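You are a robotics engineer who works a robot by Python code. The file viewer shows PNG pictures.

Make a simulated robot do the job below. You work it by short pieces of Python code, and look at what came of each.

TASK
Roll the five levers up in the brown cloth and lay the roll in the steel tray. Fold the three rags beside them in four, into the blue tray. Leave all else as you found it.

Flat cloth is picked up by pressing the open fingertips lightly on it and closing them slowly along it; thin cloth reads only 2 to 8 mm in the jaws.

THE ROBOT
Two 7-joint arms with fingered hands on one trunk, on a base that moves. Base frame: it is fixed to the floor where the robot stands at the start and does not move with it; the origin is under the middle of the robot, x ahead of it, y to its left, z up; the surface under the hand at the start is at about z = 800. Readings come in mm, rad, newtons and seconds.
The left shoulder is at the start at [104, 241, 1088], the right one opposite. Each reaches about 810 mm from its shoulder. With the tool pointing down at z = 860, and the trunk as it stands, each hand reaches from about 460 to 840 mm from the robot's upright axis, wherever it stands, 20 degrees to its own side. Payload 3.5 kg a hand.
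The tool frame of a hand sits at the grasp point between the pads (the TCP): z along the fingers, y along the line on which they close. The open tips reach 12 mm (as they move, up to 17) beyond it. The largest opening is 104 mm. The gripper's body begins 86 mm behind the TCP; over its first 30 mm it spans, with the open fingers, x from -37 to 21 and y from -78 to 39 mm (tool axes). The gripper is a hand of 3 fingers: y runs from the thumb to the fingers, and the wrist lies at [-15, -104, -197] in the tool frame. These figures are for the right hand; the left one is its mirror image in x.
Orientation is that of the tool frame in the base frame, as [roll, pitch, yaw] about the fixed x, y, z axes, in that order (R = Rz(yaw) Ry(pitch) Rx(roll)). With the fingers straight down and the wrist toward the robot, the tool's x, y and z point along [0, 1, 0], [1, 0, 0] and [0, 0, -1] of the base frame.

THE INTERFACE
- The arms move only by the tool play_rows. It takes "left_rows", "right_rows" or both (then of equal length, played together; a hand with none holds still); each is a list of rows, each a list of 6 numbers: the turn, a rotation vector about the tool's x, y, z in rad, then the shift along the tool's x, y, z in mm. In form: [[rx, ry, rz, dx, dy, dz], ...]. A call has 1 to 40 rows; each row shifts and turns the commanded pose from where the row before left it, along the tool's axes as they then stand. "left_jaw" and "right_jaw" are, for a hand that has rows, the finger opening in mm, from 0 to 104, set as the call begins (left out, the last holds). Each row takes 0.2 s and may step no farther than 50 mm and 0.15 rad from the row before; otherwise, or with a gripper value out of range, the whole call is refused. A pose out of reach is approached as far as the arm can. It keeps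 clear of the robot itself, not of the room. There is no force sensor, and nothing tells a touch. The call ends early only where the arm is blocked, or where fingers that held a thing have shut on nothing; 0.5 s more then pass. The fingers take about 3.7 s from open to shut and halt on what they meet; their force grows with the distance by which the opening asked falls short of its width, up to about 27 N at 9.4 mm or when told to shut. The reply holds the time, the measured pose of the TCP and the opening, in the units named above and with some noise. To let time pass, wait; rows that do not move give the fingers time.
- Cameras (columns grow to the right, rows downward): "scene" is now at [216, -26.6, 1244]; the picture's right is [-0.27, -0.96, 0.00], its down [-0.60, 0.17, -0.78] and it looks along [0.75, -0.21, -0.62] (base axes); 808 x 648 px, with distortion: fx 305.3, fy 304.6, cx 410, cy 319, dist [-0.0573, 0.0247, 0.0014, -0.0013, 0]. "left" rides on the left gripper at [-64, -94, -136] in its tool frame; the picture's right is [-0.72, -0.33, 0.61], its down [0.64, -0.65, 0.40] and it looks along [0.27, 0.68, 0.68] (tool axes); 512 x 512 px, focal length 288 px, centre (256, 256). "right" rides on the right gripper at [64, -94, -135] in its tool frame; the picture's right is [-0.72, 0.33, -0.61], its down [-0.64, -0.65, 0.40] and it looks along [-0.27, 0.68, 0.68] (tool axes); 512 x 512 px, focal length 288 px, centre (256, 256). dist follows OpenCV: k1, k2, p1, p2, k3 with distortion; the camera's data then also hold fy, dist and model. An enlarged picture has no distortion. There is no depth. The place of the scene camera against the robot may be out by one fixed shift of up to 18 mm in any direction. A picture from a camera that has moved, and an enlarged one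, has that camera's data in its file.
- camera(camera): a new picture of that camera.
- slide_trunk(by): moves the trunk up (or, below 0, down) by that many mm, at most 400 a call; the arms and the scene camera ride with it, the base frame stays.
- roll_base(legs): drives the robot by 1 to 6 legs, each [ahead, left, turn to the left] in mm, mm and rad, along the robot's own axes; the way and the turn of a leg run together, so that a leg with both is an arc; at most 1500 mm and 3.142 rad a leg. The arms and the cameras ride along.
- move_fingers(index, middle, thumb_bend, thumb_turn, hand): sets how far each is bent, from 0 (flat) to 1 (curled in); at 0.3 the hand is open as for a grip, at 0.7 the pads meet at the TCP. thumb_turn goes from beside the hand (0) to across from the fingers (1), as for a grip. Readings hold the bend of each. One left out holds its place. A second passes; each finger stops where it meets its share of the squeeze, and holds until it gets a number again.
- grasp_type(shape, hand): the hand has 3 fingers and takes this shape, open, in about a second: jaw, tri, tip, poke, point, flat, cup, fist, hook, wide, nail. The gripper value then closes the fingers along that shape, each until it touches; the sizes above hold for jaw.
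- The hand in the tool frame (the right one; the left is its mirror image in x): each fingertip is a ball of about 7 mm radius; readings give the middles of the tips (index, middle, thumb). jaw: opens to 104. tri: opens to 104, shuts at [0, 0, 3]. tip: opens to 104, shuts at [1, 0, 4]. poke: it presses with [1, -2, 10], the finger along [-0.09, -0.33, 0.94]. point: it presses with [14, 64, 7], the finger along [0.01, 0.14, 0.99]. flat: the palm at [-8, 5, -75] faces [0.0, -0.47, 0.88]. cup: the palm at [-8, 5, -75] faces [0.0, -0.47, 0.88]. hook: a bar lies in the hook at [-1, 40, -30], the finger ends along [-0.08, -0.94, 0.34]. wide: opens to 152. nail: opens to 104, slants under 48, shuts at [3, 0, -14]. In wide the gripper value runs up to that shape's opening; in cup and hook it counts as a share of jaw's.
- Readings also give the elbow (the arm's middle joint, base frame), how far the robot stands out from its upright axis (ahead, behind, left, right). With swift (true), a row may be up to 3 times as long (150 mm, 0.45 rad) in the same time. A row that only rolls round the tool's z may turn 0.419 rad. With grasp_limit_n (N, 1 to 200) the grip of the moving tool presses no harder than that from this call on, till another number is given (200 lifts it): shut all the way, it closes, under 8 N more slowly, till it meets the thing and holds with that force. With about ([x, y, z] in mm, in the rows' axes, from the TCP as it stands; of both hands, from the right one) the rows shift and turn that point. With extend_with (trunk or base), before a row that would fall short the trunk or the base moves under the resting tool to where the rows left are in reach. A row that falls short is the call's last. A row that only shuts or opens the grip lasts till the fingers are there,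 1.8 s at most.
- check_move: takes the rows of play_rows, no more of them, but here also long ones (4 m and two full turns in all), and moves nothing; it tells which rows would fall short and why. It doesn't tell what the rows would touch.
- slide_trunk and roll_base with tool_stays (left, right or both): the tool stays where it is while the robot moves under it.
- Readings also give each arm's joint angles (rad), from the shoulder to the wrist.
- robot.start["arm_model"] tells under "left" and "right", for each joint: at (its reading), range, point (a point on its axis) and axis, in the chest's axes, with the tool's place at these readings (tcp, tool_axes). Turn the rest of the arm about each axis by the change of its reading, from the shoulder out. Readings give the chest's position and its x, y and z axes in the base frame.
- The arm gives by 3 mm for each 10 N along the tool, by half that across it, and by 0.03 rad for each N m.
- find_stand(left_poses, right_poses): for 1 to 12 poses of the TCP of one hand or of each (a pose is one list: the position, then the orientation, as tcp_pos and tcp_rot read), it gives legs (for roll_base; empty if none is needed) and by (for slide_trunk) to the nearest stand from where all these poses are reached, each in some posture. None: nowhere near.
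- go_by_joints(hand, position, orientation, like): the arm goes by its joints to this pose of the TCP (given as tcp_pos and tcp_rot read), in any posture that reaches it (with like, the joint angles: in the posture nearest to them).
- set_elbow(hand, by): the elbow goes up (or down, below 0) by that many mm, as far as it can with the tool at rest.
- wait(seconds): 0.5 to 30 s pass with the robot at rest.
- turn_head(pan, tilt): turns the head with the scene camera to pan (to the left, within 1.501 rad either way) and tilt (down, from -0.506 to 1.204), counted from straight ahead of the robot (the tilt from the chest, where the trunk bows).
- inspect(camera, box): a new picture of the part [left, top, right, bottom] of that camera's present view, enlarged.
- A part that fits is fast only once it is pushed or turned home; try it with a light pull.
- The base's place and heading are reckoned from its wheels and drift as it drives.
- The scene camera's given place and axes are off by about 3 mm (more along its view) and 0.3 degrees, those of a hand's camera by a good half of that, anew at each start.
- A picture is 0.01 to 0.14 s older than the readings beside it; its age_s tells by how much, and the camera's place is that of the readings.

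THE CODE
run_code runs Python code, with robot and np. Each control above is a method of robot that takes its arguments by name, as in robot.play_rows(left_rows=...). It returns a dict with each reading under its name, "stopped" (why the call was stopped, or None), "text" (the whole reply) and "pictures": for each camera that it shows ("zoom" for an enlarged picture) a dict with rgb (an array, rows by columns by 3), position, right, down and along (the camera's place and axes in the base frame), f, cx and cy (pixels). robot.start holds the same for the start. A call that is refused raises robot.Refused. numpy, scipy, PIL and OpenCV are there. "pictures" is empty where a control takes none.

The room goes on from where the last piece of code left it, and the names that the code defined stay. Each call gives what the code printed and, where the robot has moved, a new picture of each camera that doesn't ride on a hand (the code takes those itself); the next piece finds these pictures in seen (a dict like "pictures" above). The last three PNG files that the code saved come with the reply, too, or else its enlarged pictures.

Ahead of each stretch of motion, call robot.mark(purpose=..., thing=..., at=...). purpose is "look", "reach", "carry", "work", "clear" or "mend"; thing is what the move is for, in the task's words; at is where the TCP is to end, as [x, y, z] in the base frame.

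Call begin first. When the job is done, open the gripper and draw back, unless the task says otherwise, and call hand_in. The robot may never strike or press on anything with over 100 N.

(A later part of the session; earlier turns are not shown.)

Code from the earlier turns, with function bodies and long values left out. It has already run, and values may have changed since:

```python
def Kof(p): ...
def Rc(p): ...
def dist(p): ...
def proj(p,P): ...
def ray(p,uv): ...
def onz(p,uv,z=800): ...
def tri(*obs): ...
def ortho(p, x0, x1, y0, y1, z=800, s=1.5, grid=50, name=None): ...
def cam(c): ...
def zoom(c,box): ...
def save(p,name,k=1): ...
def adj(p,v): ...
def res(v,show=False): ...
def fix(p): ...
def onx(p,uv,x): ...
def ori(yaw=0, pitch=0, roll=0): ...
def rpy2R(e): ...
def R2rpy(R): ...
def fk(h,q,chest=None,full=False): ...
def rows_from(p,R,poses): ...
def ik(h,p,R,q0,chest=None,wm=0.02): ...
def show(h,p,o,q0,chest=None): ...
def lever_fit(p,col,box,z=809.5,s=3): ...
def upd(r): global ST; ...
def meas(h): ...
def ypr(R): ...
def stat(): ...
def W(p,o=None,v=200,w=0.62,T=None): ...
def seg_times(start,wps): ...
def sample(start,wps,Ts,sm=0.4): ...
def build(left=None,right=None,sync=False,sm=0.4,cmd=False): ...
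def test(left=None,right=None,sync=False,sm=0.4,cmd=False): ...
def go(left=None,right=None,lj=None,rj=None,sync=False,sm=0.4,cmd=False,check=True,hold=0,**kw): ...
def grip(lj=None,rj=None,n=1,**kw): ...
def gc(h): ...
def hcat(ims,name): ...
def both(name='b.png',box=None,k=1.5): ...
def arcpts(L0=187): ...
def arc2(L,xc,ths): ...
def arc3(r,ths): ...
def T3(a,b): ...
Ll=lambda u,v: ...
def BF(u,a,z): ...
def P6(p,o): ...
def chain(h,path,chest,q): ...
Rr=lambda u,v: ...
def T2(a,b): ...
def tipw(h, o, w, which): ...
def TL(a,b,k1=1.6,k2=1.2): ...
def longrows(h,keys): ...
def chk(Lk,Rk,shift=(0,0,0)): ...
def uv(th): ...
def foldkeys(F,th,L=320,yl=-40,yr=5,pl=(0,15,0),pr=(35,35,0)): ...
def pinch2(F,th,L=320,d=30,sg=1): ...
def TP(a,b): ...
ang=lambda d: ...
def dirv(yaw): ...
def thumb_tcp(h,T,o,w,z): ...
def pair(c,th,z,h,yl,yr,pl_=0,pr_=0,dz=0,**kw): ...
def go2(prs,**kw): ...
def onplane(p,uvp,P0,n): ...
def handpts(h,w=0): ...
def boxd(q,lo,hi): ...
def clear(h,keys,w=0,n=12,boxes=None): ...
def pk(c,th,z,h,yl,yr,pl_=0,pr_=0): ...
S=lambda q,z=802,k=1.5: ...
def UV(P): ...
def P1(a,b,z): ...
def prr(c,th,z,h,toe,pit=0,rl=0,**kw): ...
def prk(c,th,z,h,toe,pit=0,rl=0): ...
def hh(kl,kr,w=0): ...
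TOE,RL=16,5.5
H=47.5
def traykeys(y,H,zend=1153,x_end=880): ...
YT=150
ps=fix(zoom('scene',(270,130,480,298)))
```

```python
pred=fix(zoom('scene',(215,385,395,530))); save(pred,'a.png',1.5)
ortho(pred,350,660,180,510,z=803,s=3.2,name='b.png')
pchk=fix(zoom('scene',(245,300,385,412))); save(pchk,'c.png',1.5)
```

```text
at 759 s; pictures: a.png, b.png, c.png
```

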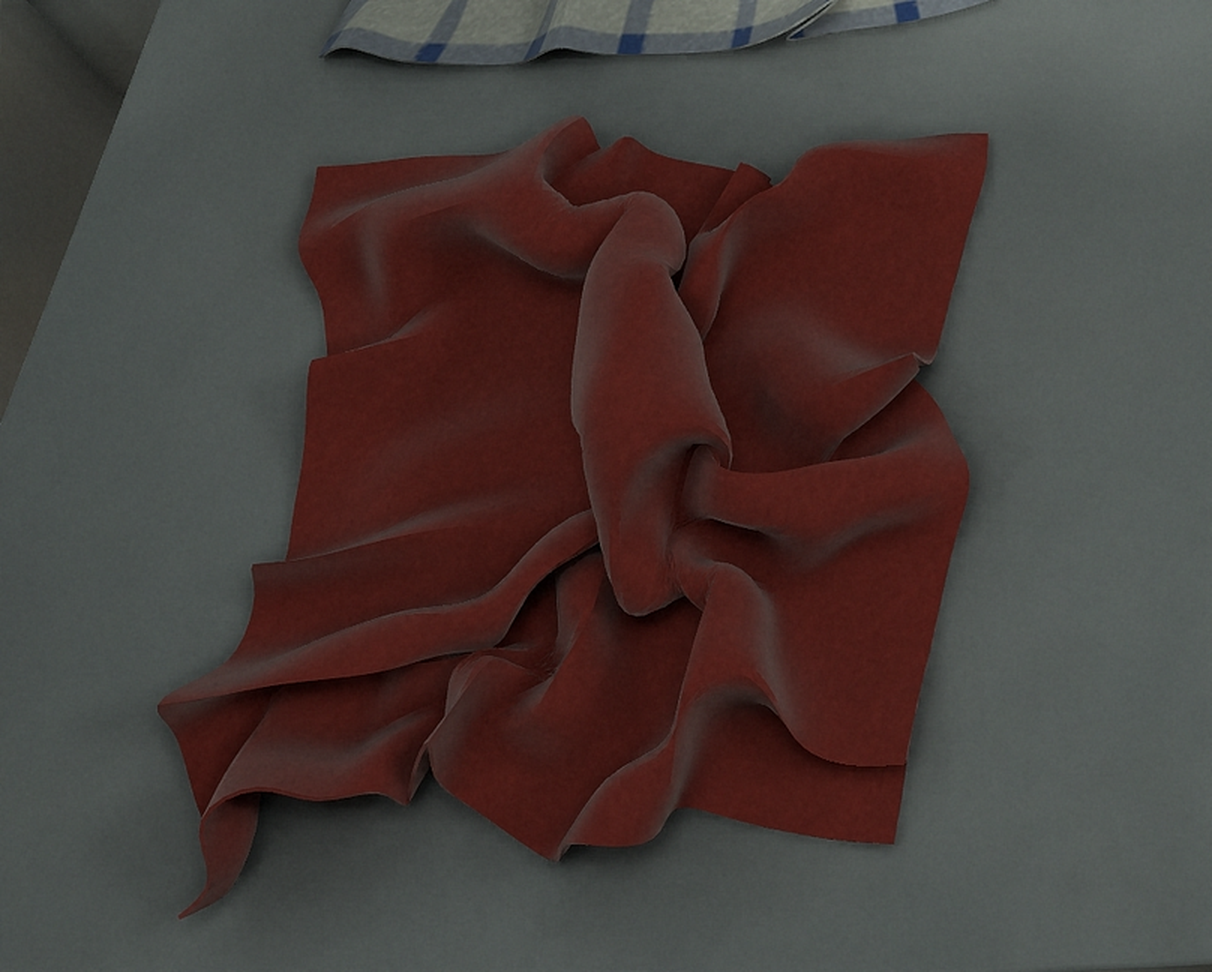

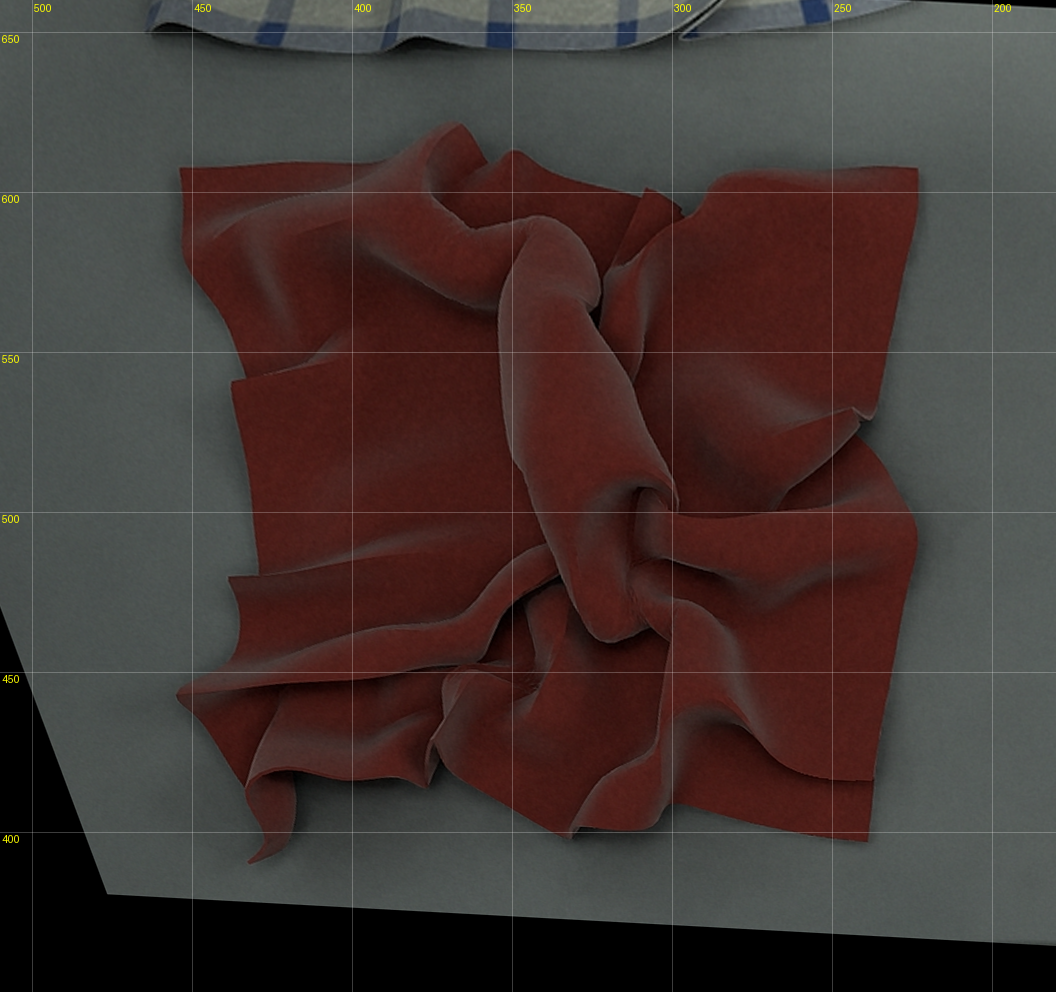

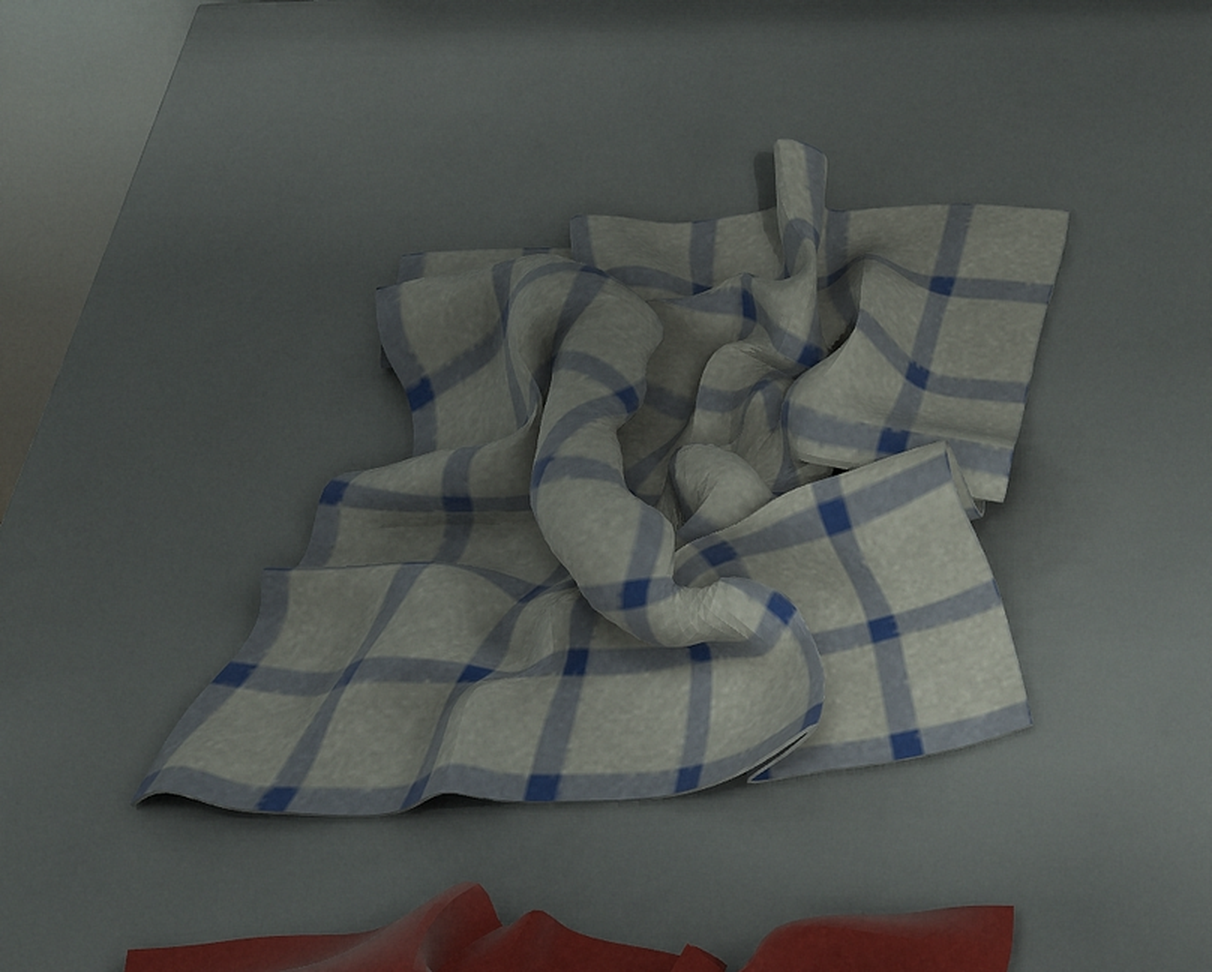

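```python
oL,oR=(-88,18),(88,18)
TL,TR=np.array([594,444.]),np.array([594,234.])
pL=thumb_tcp('left',TL,oL,44,808.5); pR=thumb_tcp('right',TR,oR,44,808.5)
print(pL,pR)
Lk=[((770,215,1235),(-20,20,-3)),((610,290,1230),(-45,20)),((590,390,1000),(-80,18)),(pL+[0,0,30],oL),(pL,oL),((594,414,810),(-88,0))]
Rk=[((770,90,1235),(20,20,3)),((610,140,1230),(45,20)),((590,235,1000),(80,18)),(pR+[0,0,30],oR),(pR,oR),((594,180,810),(88,0))]
print(chk(Lk,Rk)[:500])
print(clear('left',[(meas('left')[0],(-16,15,-5))]+Lk,44),clear('right',[(meas('right')[0],(16,15,5))]+Rk,44),[hh(a,b,44) for a,b in zip(Lk,Rk)])
def lay(x0,x1,r0,r1,yc=45,h=120):
    K=[prk((560,290),0,1000,h,88),prk((500,170),0,1135,h,88),]
    for x,z,t in ((x0,1125,0),(x0+50,1085,.1),((x0+x1)/2+20,960,.5),(x1-20,850,.9),(x1,811,1)):
        r=r0+(r1-r0)*t
        K.append(((np.array([x,yc+h,z]),(-88,0,r)),(np.array([x,yc-h,z]),(88,0,-r))))
    return K
for x0,x1,r0,r1 in ((430,740,0,0),(430,740,0,12),(410,720,0,5),(400,710,-10,0)):
    K=lay(x0,x1,r0,r1)
    print(x0,x1,r0,r1,chk(Lk[1:]+[k[0] for k in K],Rk[1:]+[k[1] for k in K])[:420].replace('\n',' | '))
```

```text
[595.  416.4 820.6] [595.  261.6 820.6]
every row is in reach
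left fingertips at the last pose, as now bent (base frame): [[590.0, 391.0, 804.0], [607.0, 392.0, 804.0], [594.0, 432.0, 805.0]]
right fingertips at the last pose, as now bent (base frame): [[590.0, 200.0, 805.0], [607.0, 199.0, 805.0], [595.0, 159.0, 806.0]]
(21, 1, array([ 884.,  201., 1201.])) (21, 1, array([ 884.,   98., 1200.])) [67, 77, 74, 76, 76, 123]
430 740 0 0 left hand would fall short: row 11, 12 (row 11: the arm is stretched; short by 17.0 mm and 0.0 rad; the last pose is in reach with the trunk moved by -150.0 mm; with extend_with the robot looks for a place from which the rows are in reach) | right hand would fall short: row 11, 12 (row 11: the arm is stretched; short by 11.0 mm and 0.0 rad; the last pose is in reach with the trunk moved by -150.0 mm; with extend_with t
430 740 0 12 left hand would fall short: row 12 (row 12: the arm is stretched; short by 22.0 mm and 0.017 rad; the last pose is in reach with the trunk moved by -100.0 mm; with extend_with the robot looks for a place from which the rows are in reach) | right hand would fall short: row 12 (row 12: the arm is stretched; short by 15.0 mm and 0.0 rad; the last pose is in reach with the trunk moved by -100.0 mm; with extend_with the rob
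410 720 0 5 left hand would fall short: row 12 (row 12: the arm is stretched; short by 23.0 mm and 0.0 rad; the last pose is in reach with the trunk moved by -100.0 mm; with extend_with the robot looks for a place from which the rows are in reach) | right hand would fall short: row 8, 12 (row 8: joint 3, 4 at its end (1 is at the shoulder); short by 20.0 mm and 0.0 rad; the last pose is in reach with the trunk moved by -100.0 mm; 
400 710 -10 0 left hand would fall short: row 12 (row 12: the arm is stretched; short by 33.0 mm and 0.017 rad; the last pose is in reach with the trunk moved by -150.0 mm; with extend_with the robot looks for a place from which the rows are in reach) | right hand would fall short: row 12 (row 12: the arm is stretched; short by 27.0 mm and 0.017 rad; the last pose is in reach with the trunk moved by -100.0 mm; with extend_with the r
at 759 s; pictures: scene
```

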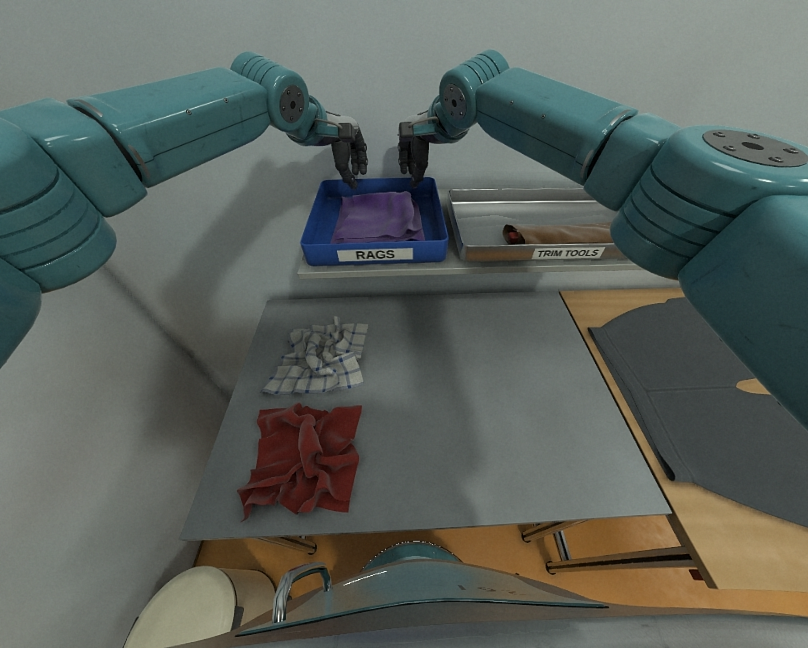

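```python
def lay(x0,x1,r1,y1,yc=45,h=120):
    K=[prk((560,290),0,1000,h,88),prk((500,170),0,1135,h,88),]
    for x,z,t in ((x0,1125,0),(x0+50,1085,.1),((x0+x1)/2+20,960,.5),(x1-20,850,.9),(x1,811,1)):
        r=r1*t; y=88+(y1-88)*t
        K.append(((np.array([x,yc+h,z]),(-y,0,r)),(np.array([x,yc-h,z]),(y,0,-r))))
    return K
for a in ((430,730,8,70),(430,725,5,68),(430,730,12,75),(430,740,10,65)):
    K=lay(*a)
    print(a,chk(Lk[1:]+[k[0] for k in K],Rk[1:]+[k[1] for k in K])[:200].replace('\n',' | '))
robot.mark(purpose='reach',thing='red rag',at=[595,416,835])
go(left=[W((770,215,1238),(-20,20,-3),v=220),W((610,290,1230),(-45,20),v=240),W((590,390,1000),(-80,18),v=240),W(pL+[0,0,18],oL,v=170)],
   right=[W((770,90,1238),(20,20,3),v=220),W((610,140,1230),(45,20),v=240),W((590,235,1000),(80,18),v=240),W(pR+[0,0,18],oR,v=170)],lj=44,rj=44,sync=True,cmd=True)
both('a.png')
pred2=fix(zoom('scene',(215,355,425,523))); save(pred2,'b.png',1.5)
```

```text
(430, 730, 8, 70) every row is in reach | left fingertips at the last pose, as now bent (base frame): [[734.0, 142.0, 806.0], [750.0, 148.0, 808.0], [725.0, 183.0, 807.0]] | right fingertips at the last pose, as now bent (
(430, 725, 5, 68) every row is in reach | left fingertips at the last pose, as now bent (base frame): [[729.0, 142.0, 806.0], [745.0, 149.0, 808.0], [719.0, 183.0, 807.0]] | right fingertips at the last pose, as now bent (
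(430, 730, 12, 75) every row is in reach | left fingertips at the last pose, as now bent (base frame): [[732.0, 142.0, 805.0], [748.0, 147.0, 809.0], [727.0, 183.0, 807.0]] | right fingertips at the last pose, as now bent (
(430, 740, 10, 65) every row is in reach | left fingertips at the last pose, as now bent (base frame): [[746.0, 143.0, 806.0], [761.0, 150.0, 809.0], [733.0, 182.0, 808.0]] | right fingertips at the last pose, as now bent (
left at [595.2 416.3 839.3] [-88.   18.   -0.1] err [ 0.2 -0.1  0.7] w 44.4 tips [[-6.1, 28.9, 3.8], [11.1, 28.9, 4.1], [-0.6, -29.1, 2.9]]
right at [595.7 260.6 838.4] [88.  18.  -0.1] err [ 0.7 -1.  -0.2] w 44.0 tips [[6.1, 28.8, 3.9], [-11.5, 28.6, 4.1], [0.8, -30.2, 2.9]]
["left joints allow a turn about the tool's z of: [0.524, -1.571]", "right joints allow a turn about the tool's z of: [1.571, -0.349]"]
at 763 s; pictures: scene, a.png, b.png
```

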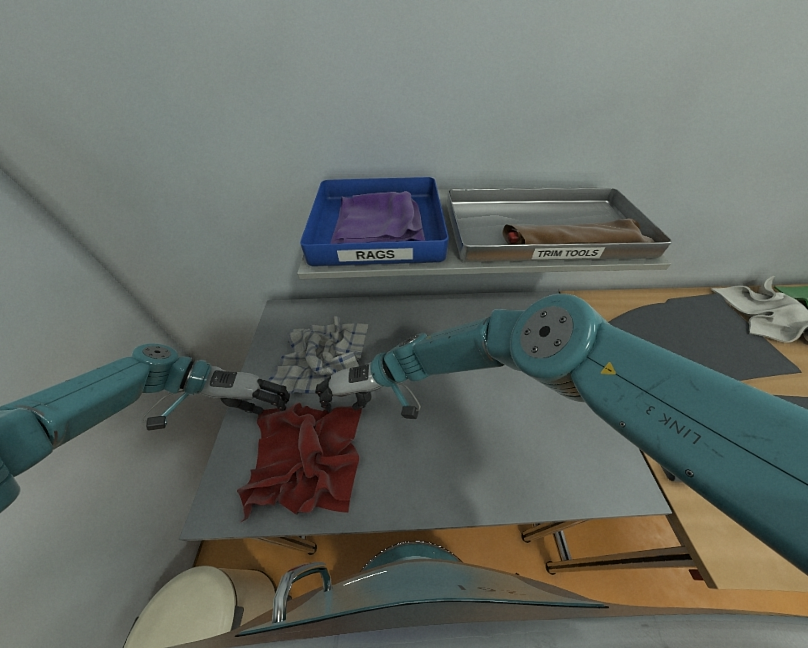

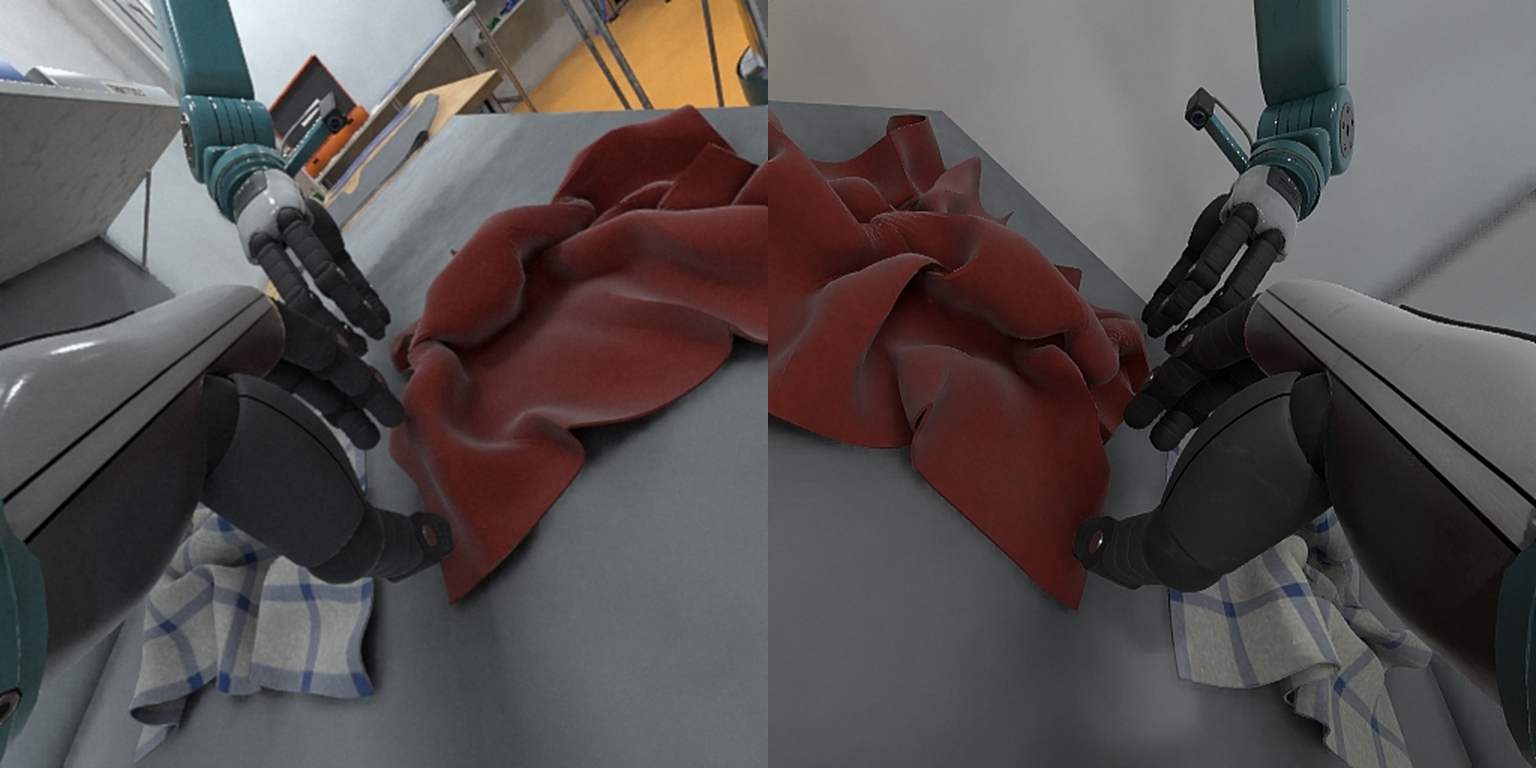

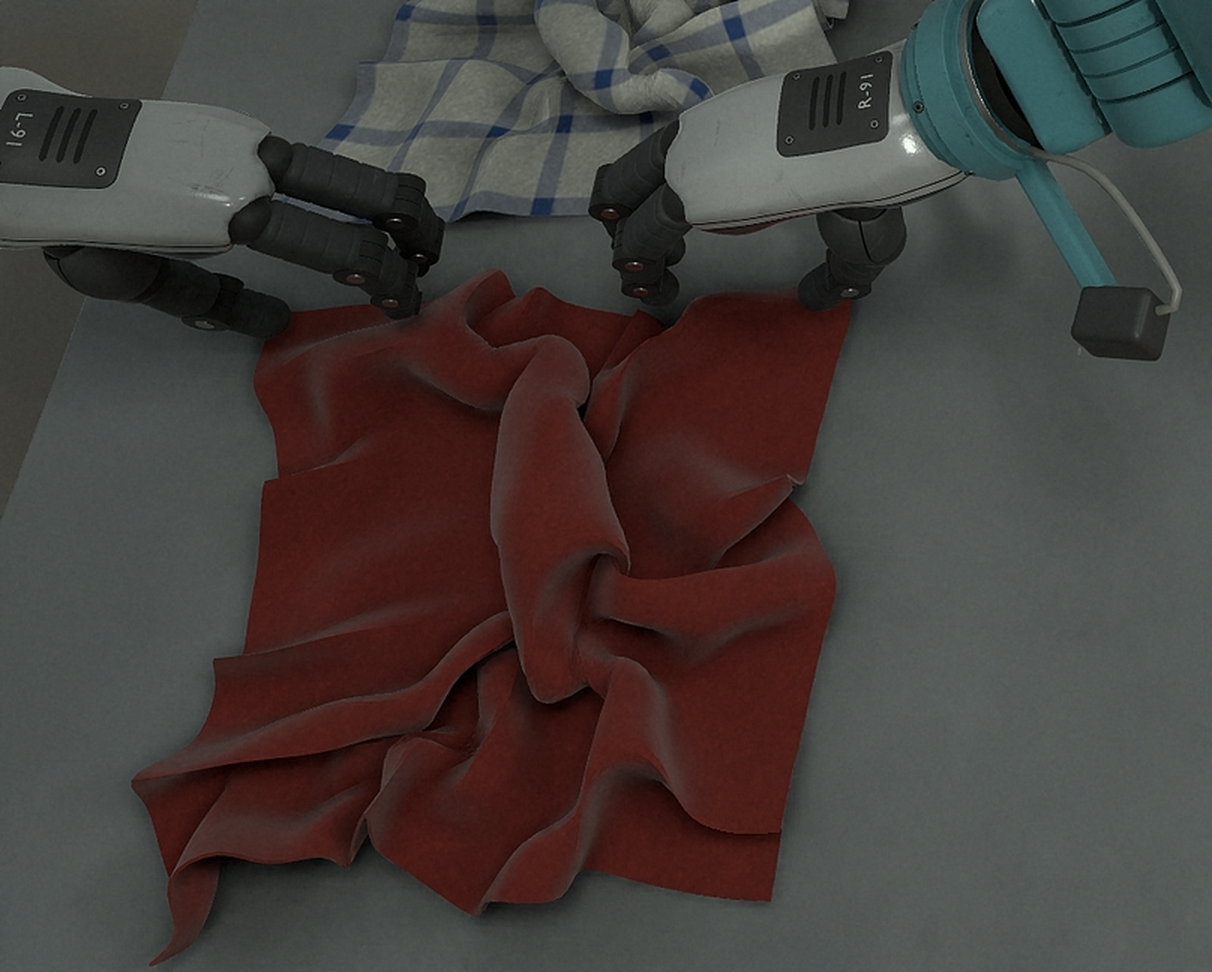

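```python
pl,pr=cam('left'),cam('right')
cl=onz(pl,np.array((452,603))/1.5,803)[0]; cr=onz(pr,np.array((1077-768,609))/1.5,802)[0]
print(cl,cr)
TL=cl[:2]+[-14,-10]; TR=cr[:2]+[-14,11]
pL=thumb_tcp('left',TL,oL,44,808.5); pR=thumb_tcp('right',TR,oR,44,808.5)
robot.mark(purpose='work',thing='red rag',at=np.round(pR+[0,-55,0]).tolist())
go(left=[W(pL+[0,0,8],oL,v=50),W(pL,oL,v=30)],right=[W(pR+[0,0,8],oR,v=50),W(pR,oR,v=30)],sync=True,cmd=True)
go(left=[W(pL+[0,10,0],oL,v=45)],right=[W(pR+[0,-50,0],oR,v=45)],sync=True,cmd=True)
both('a.png')
pred2=fix(zoom('scene',(215,355,425,523))); save(pred2,'b.png',1.5)
```

```text
[607.6 453.  803. ] [606.9 219.4 802. ]
left at [595.3 415.3 821.9] [-88.   17.9   0. ] err [ 0.7 -0.1  1.3] w 44.7 tips [[-6.1, 28.9, 3.8], [11.1, 28.9, 4.1], [-0.6, -29.1, 2.9]]
right at [594.5 257.8 822.1] [87.9 18.  -0.2] err [ 0.6 -0.2  1.5] w 44.0 tips [[6.1, 28.8, 3.9], [-11.5, 28.6, 4.1], [0.8, -30.2, 2.9]]
["left joints allow a turn about the tool's z of: [0.175, -1.745]", "right joints allow a turn about the tool's z of: [1.571, -0.175]"]
left at [595.5 425.  822. ] [-87.9  17.8  -0.1] err [ 0.9 -0.4  1.4] w 45.1 tips [[-6.1, 28.9, 3.8], [11.1, 28.9, 4.1], [-0.6, -29.1, 2.9]]
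right at [594.3 207.6 822.5] [87.9 18.  -0.2] err [ 0.4 -0.4  1.9] w 43.3 tips [[6.1, 28.8, 3.9], [-11.5, 28.6, 4.1], [0.2, -28.7, 2.7]]
["left joints allow a turn about the tool's z of: [0.175, -1.745]", "right joints allow a turn about the tool's z of: [2.094, -0.349]"]
at 767 s; pictures: scene, a.png, b.png
```

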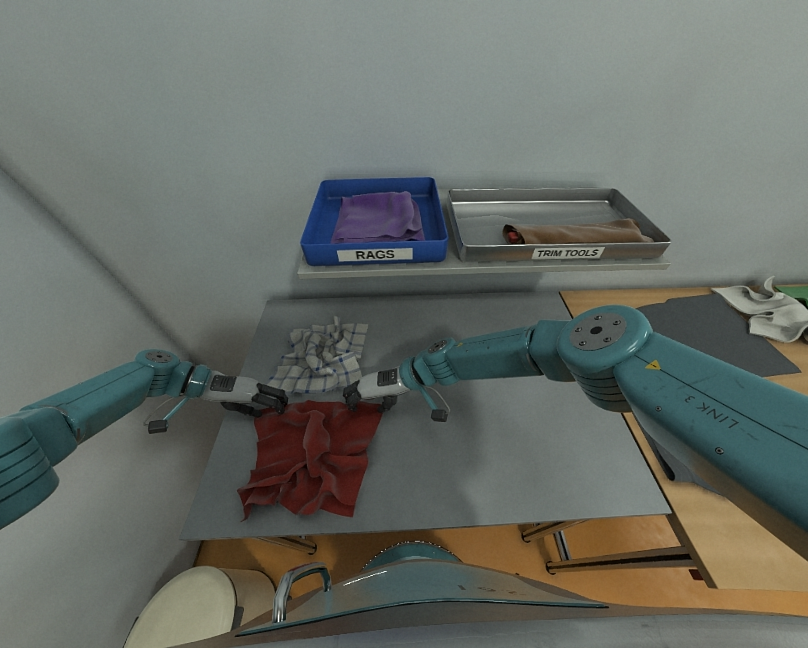

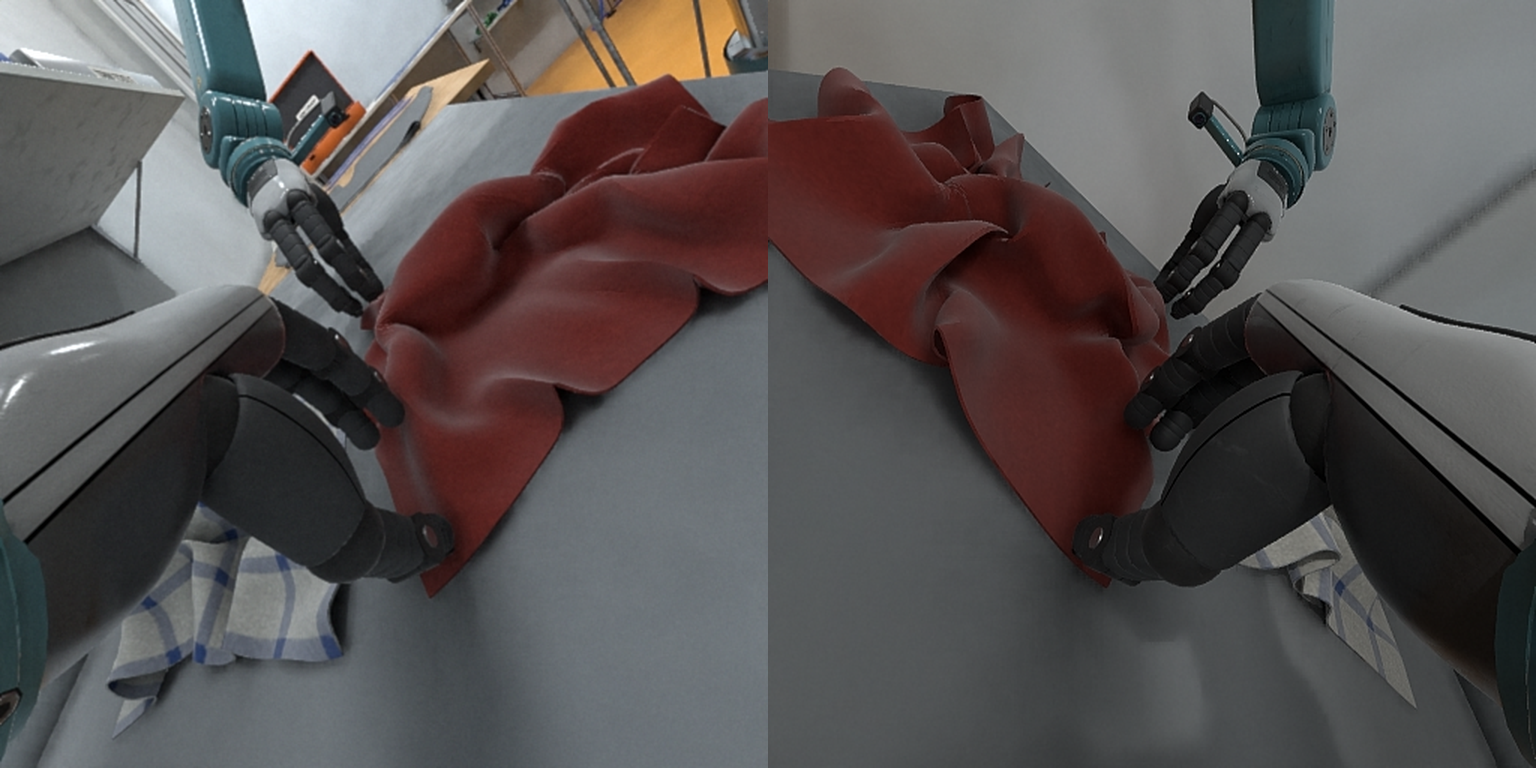

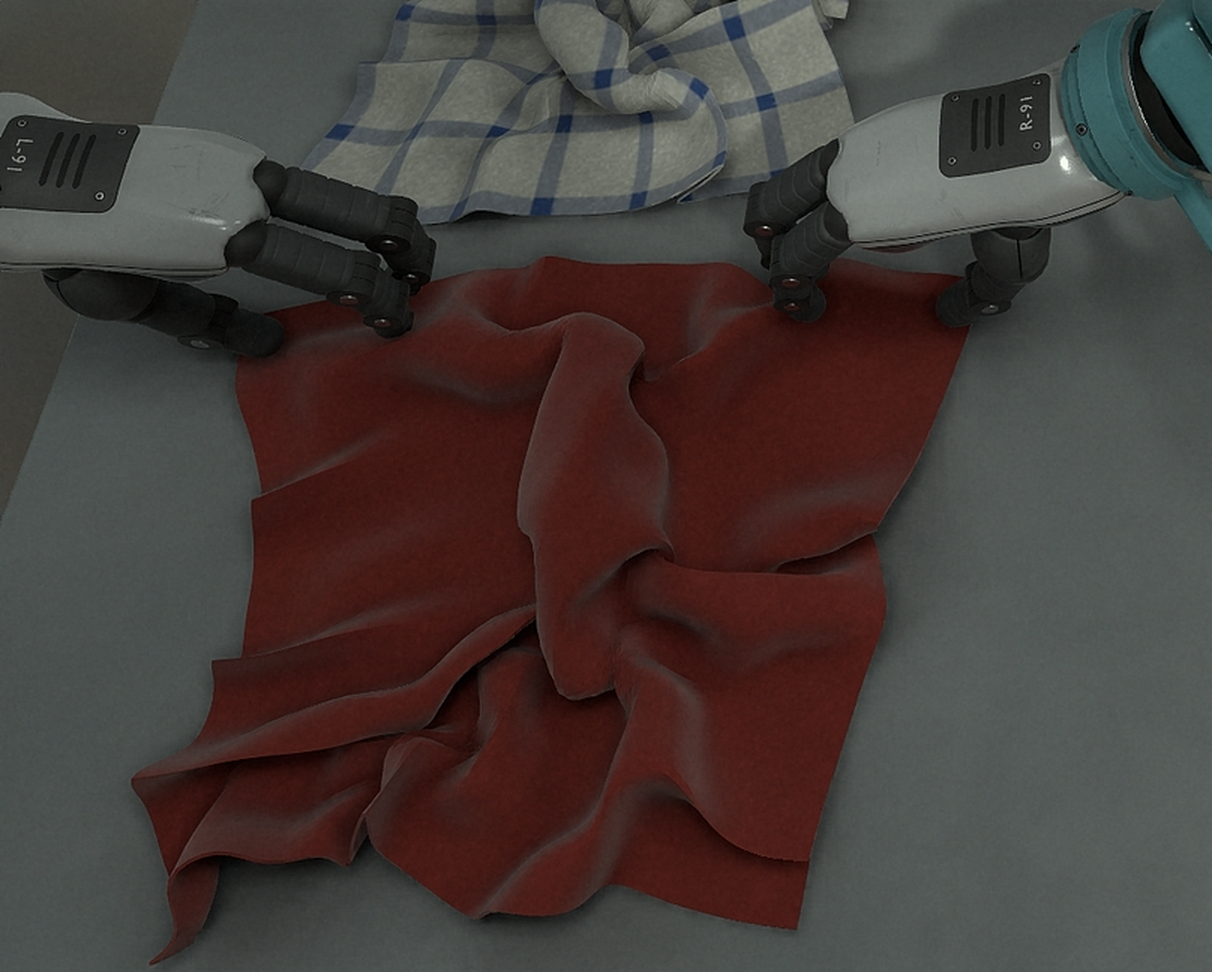

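```python
pl,pr=cam('left'),cam('right')
print(onz(pl,np.array((431,598))/1.5,803)[0],onz(pr,np.array((1107-768,589))/1.5,802)[0])
tL=meas('left')[0]+tipw('left',oL,44,'t'); tR=meas('right')[0]+tipw('right',oR,44,'t'); print(tL,tR)
o0L,o0R=(-91,0),(88,0)
qL=thumb_tcp('left',tL,o0L,44,806.3); qR=thumb_tcp('right',tR,o0R,44,806.3); print(qL,qR)
robot.mark(purpose='reach',thing='red rag',at=np.round(qR).tolist())
go(left=[W(qL,o0L,v=30,w=0.35)],right=[W(qR,o0R,v=30,w=0.35)],sync=True,cmd=True)
go(left=[W(qL+[0,-8,0],o0L,T=0.9)],right=[W(qR+[0,8,0],o0R,T=0.9)],sync=True,cmd=True,lj=24,rj=24)
both('a.png')
pred2=fix(zoom('scene',(215,355,425,523))); save(pred2,'b.png',1.5)
```

```text
[605.5 467.9 803. ] [606.1 168.1 802. ]
[594.6 452.1 810. ] [593.4 180.5 810.5]
[594.  422.1 809.3] [594.4 210.5 809.3]
left at [595.3 420.9 812.5] [-91.1  -0.3   0.4] err [ 1.3 -1.2  3.2] w 46.2 tips [[-6.1, 28.9, 3.8], [10.6, 29.2, 3.0], [-0.1, -32.8, 3.0]]
right at [595.2 210.4 812.7] [87.9  0.3 -0. ] err [ 0.8 -0.1  3.4] w 45.8 tips [[6.0, 28.3, 3.8], [-10.8, 28.4, 2.9], [0.3, -32.1, 3.6]]
["left joints allow a turn about the tool's z of: [0.873, -0.698]", "right joints allow a turn about the tool's z of: [1.92, -0.349]"]
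left at [594.8 414.1 811.9] [-91.   -0.1   0.4] err [ 0.8 -0.   2.6] w 18.0 tips [[-5.9, 14.0, 3.1], [11.6, 14.0, 2.4], [-1.0, -13.9, 2.4]]
right at [595.8 217.5 811.9] [87.8  0.2  0. ] err [ 1.4 -1.   2.6] w 16.9 tips [[4.8, 11.5, 3.3], [-11.7, 12.5, 3.5], [1.1, -14.0, 1.8]]
["left joints allow a turn about the tool's z of: [1.047, -0.698]", "right joints allow a turn about the tool's z of: [0.175, -0.175]"]
at 771 s; pictures: scene, a.png, b.png
```

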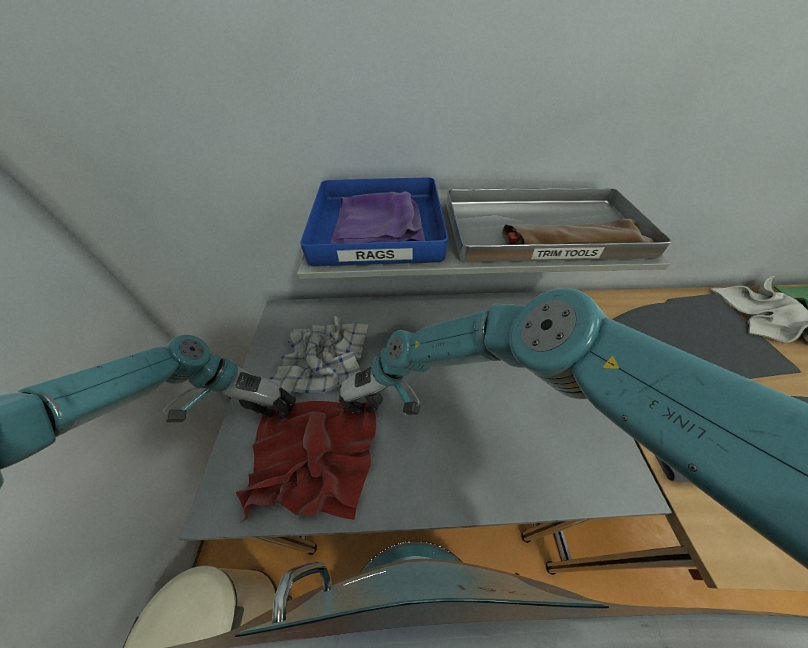

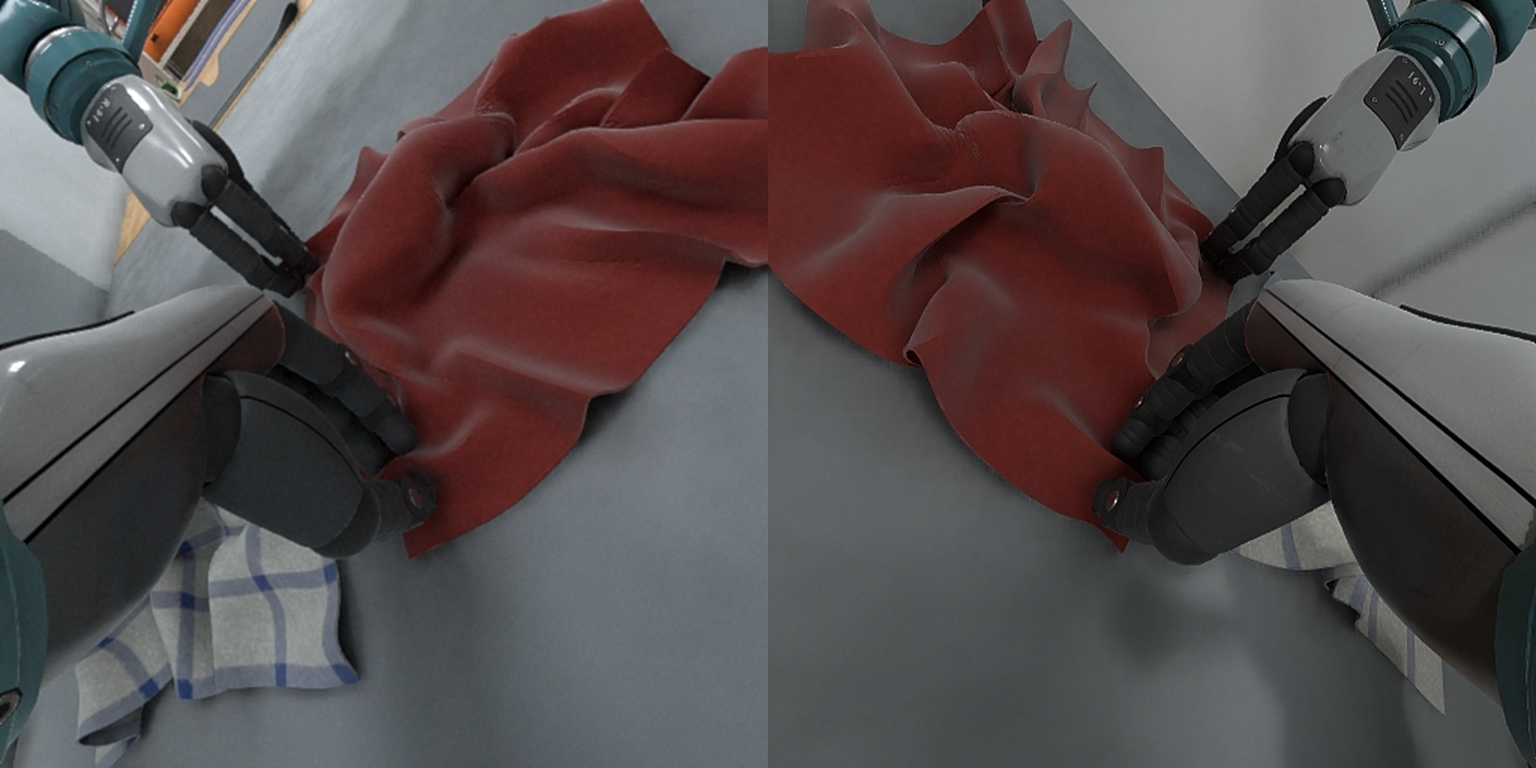

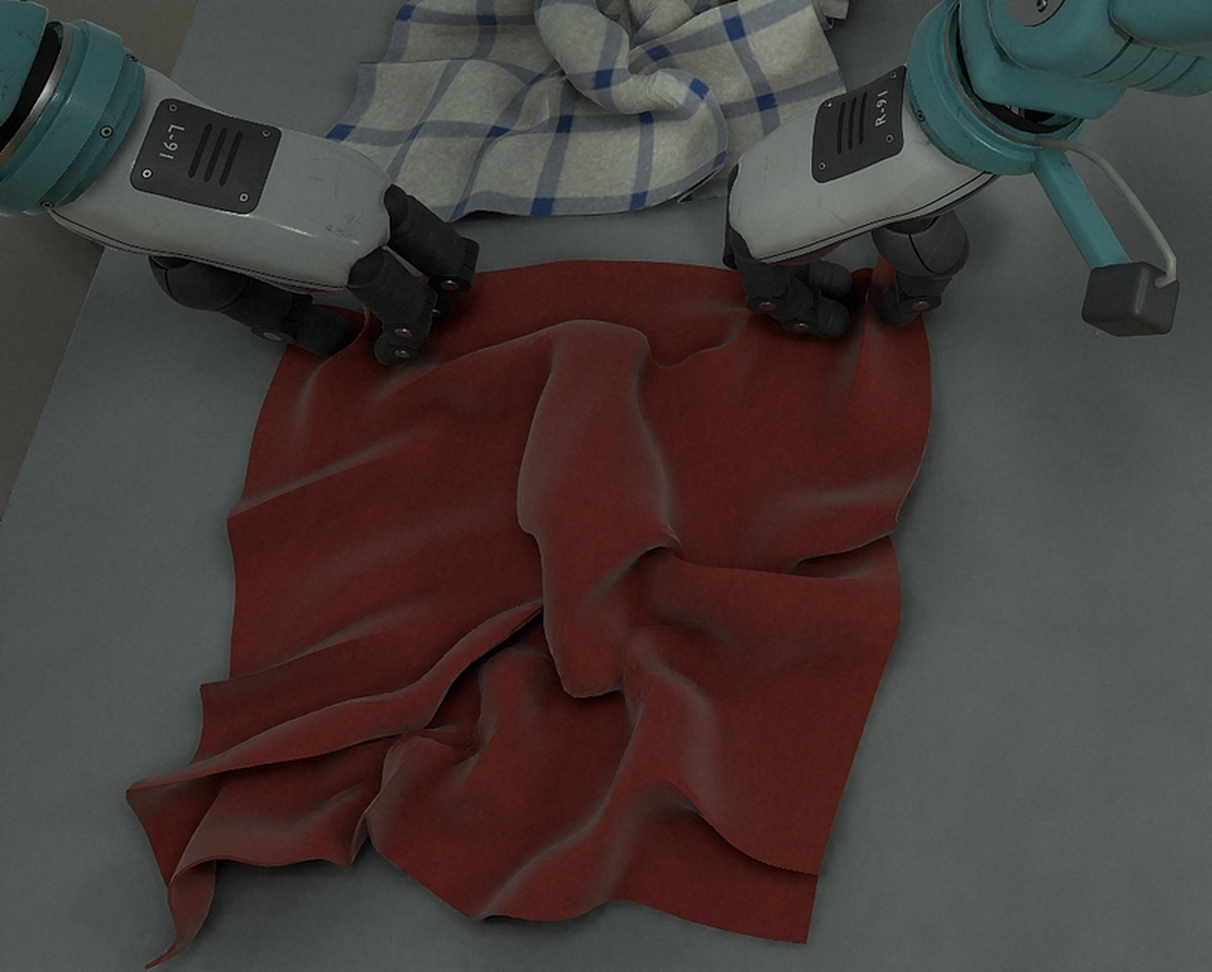

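```python
qL=qL+[0,-10,0]; qR=qR+[0,10,0]
go(left=[W(qL+[0,0,0.5],o0L,T=1.0)],right=[W(qR+[0,0,0.5],o0R,T=1.0)],sync=True,cmd=True,lj=0,rj=0)
robot.mark(purpose='work',thing='red rag',at=np.round(qR+[-10,-15,70]).tolist())
go(left=[W(qL+[-10,-15,70],(-88,0),v=70)],right=[W(qR+[-10,-15,70],(86,0),v=70)],sync=True,cmd=True)
both('a.png')
pred2=fix(zoom('scene',(215,355,425,523))); save(pred2,'b.png',1.5)
```

```text
left at [594.9 412.1 811.8] [-91.1  -0.1   0.4] err [ 0.9 -0.   2. ] w 7.3 tips [[-5.9, 8.5, 3.3], [11.1, 9.6, 3.6], [-0.4, -6.0, 0.6]]
right at [596.2 220.  812.3] [87.8  0.3 -0.1] err [ 1.8 -0.5  2.5] w 3.1 tips [[6.5, 6.1, 4.0], [-10.7, 3.4, 1.3], [0.9, -5.9, 0.9]]
["left joints allow a turn about the tool's z of: [1.047, -0.698]", "right joints allow a turn about the tool's z of: [0.175, -0.175]"]
left at [584.9 396.7 879.9] [-88.   -0.    0.1] err [ 0.9 -0.4  0.6] w 6.2 tips [[-4.9, 7.5, 3.1], [10.5, 7.1, 2.5], [-0.4, -6.0, 0.6]]
right at [585.4 204.9 880. ] [85.8  0.2  0.2] err [ 1.  -0.6  0.7] w 0.0 tips [[5.6, 7.2, 3.9], [-11.4, 3.9, 2.6], [0.6, -4.9, 2.3]]
["left joints allow a turn about the tool's z of: [2.094, -0.524]", "right joints allow a turn about the tool's z of: [0.175, -0.698]"]
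at 776 s; pictures: scene, a.png, b.png
```

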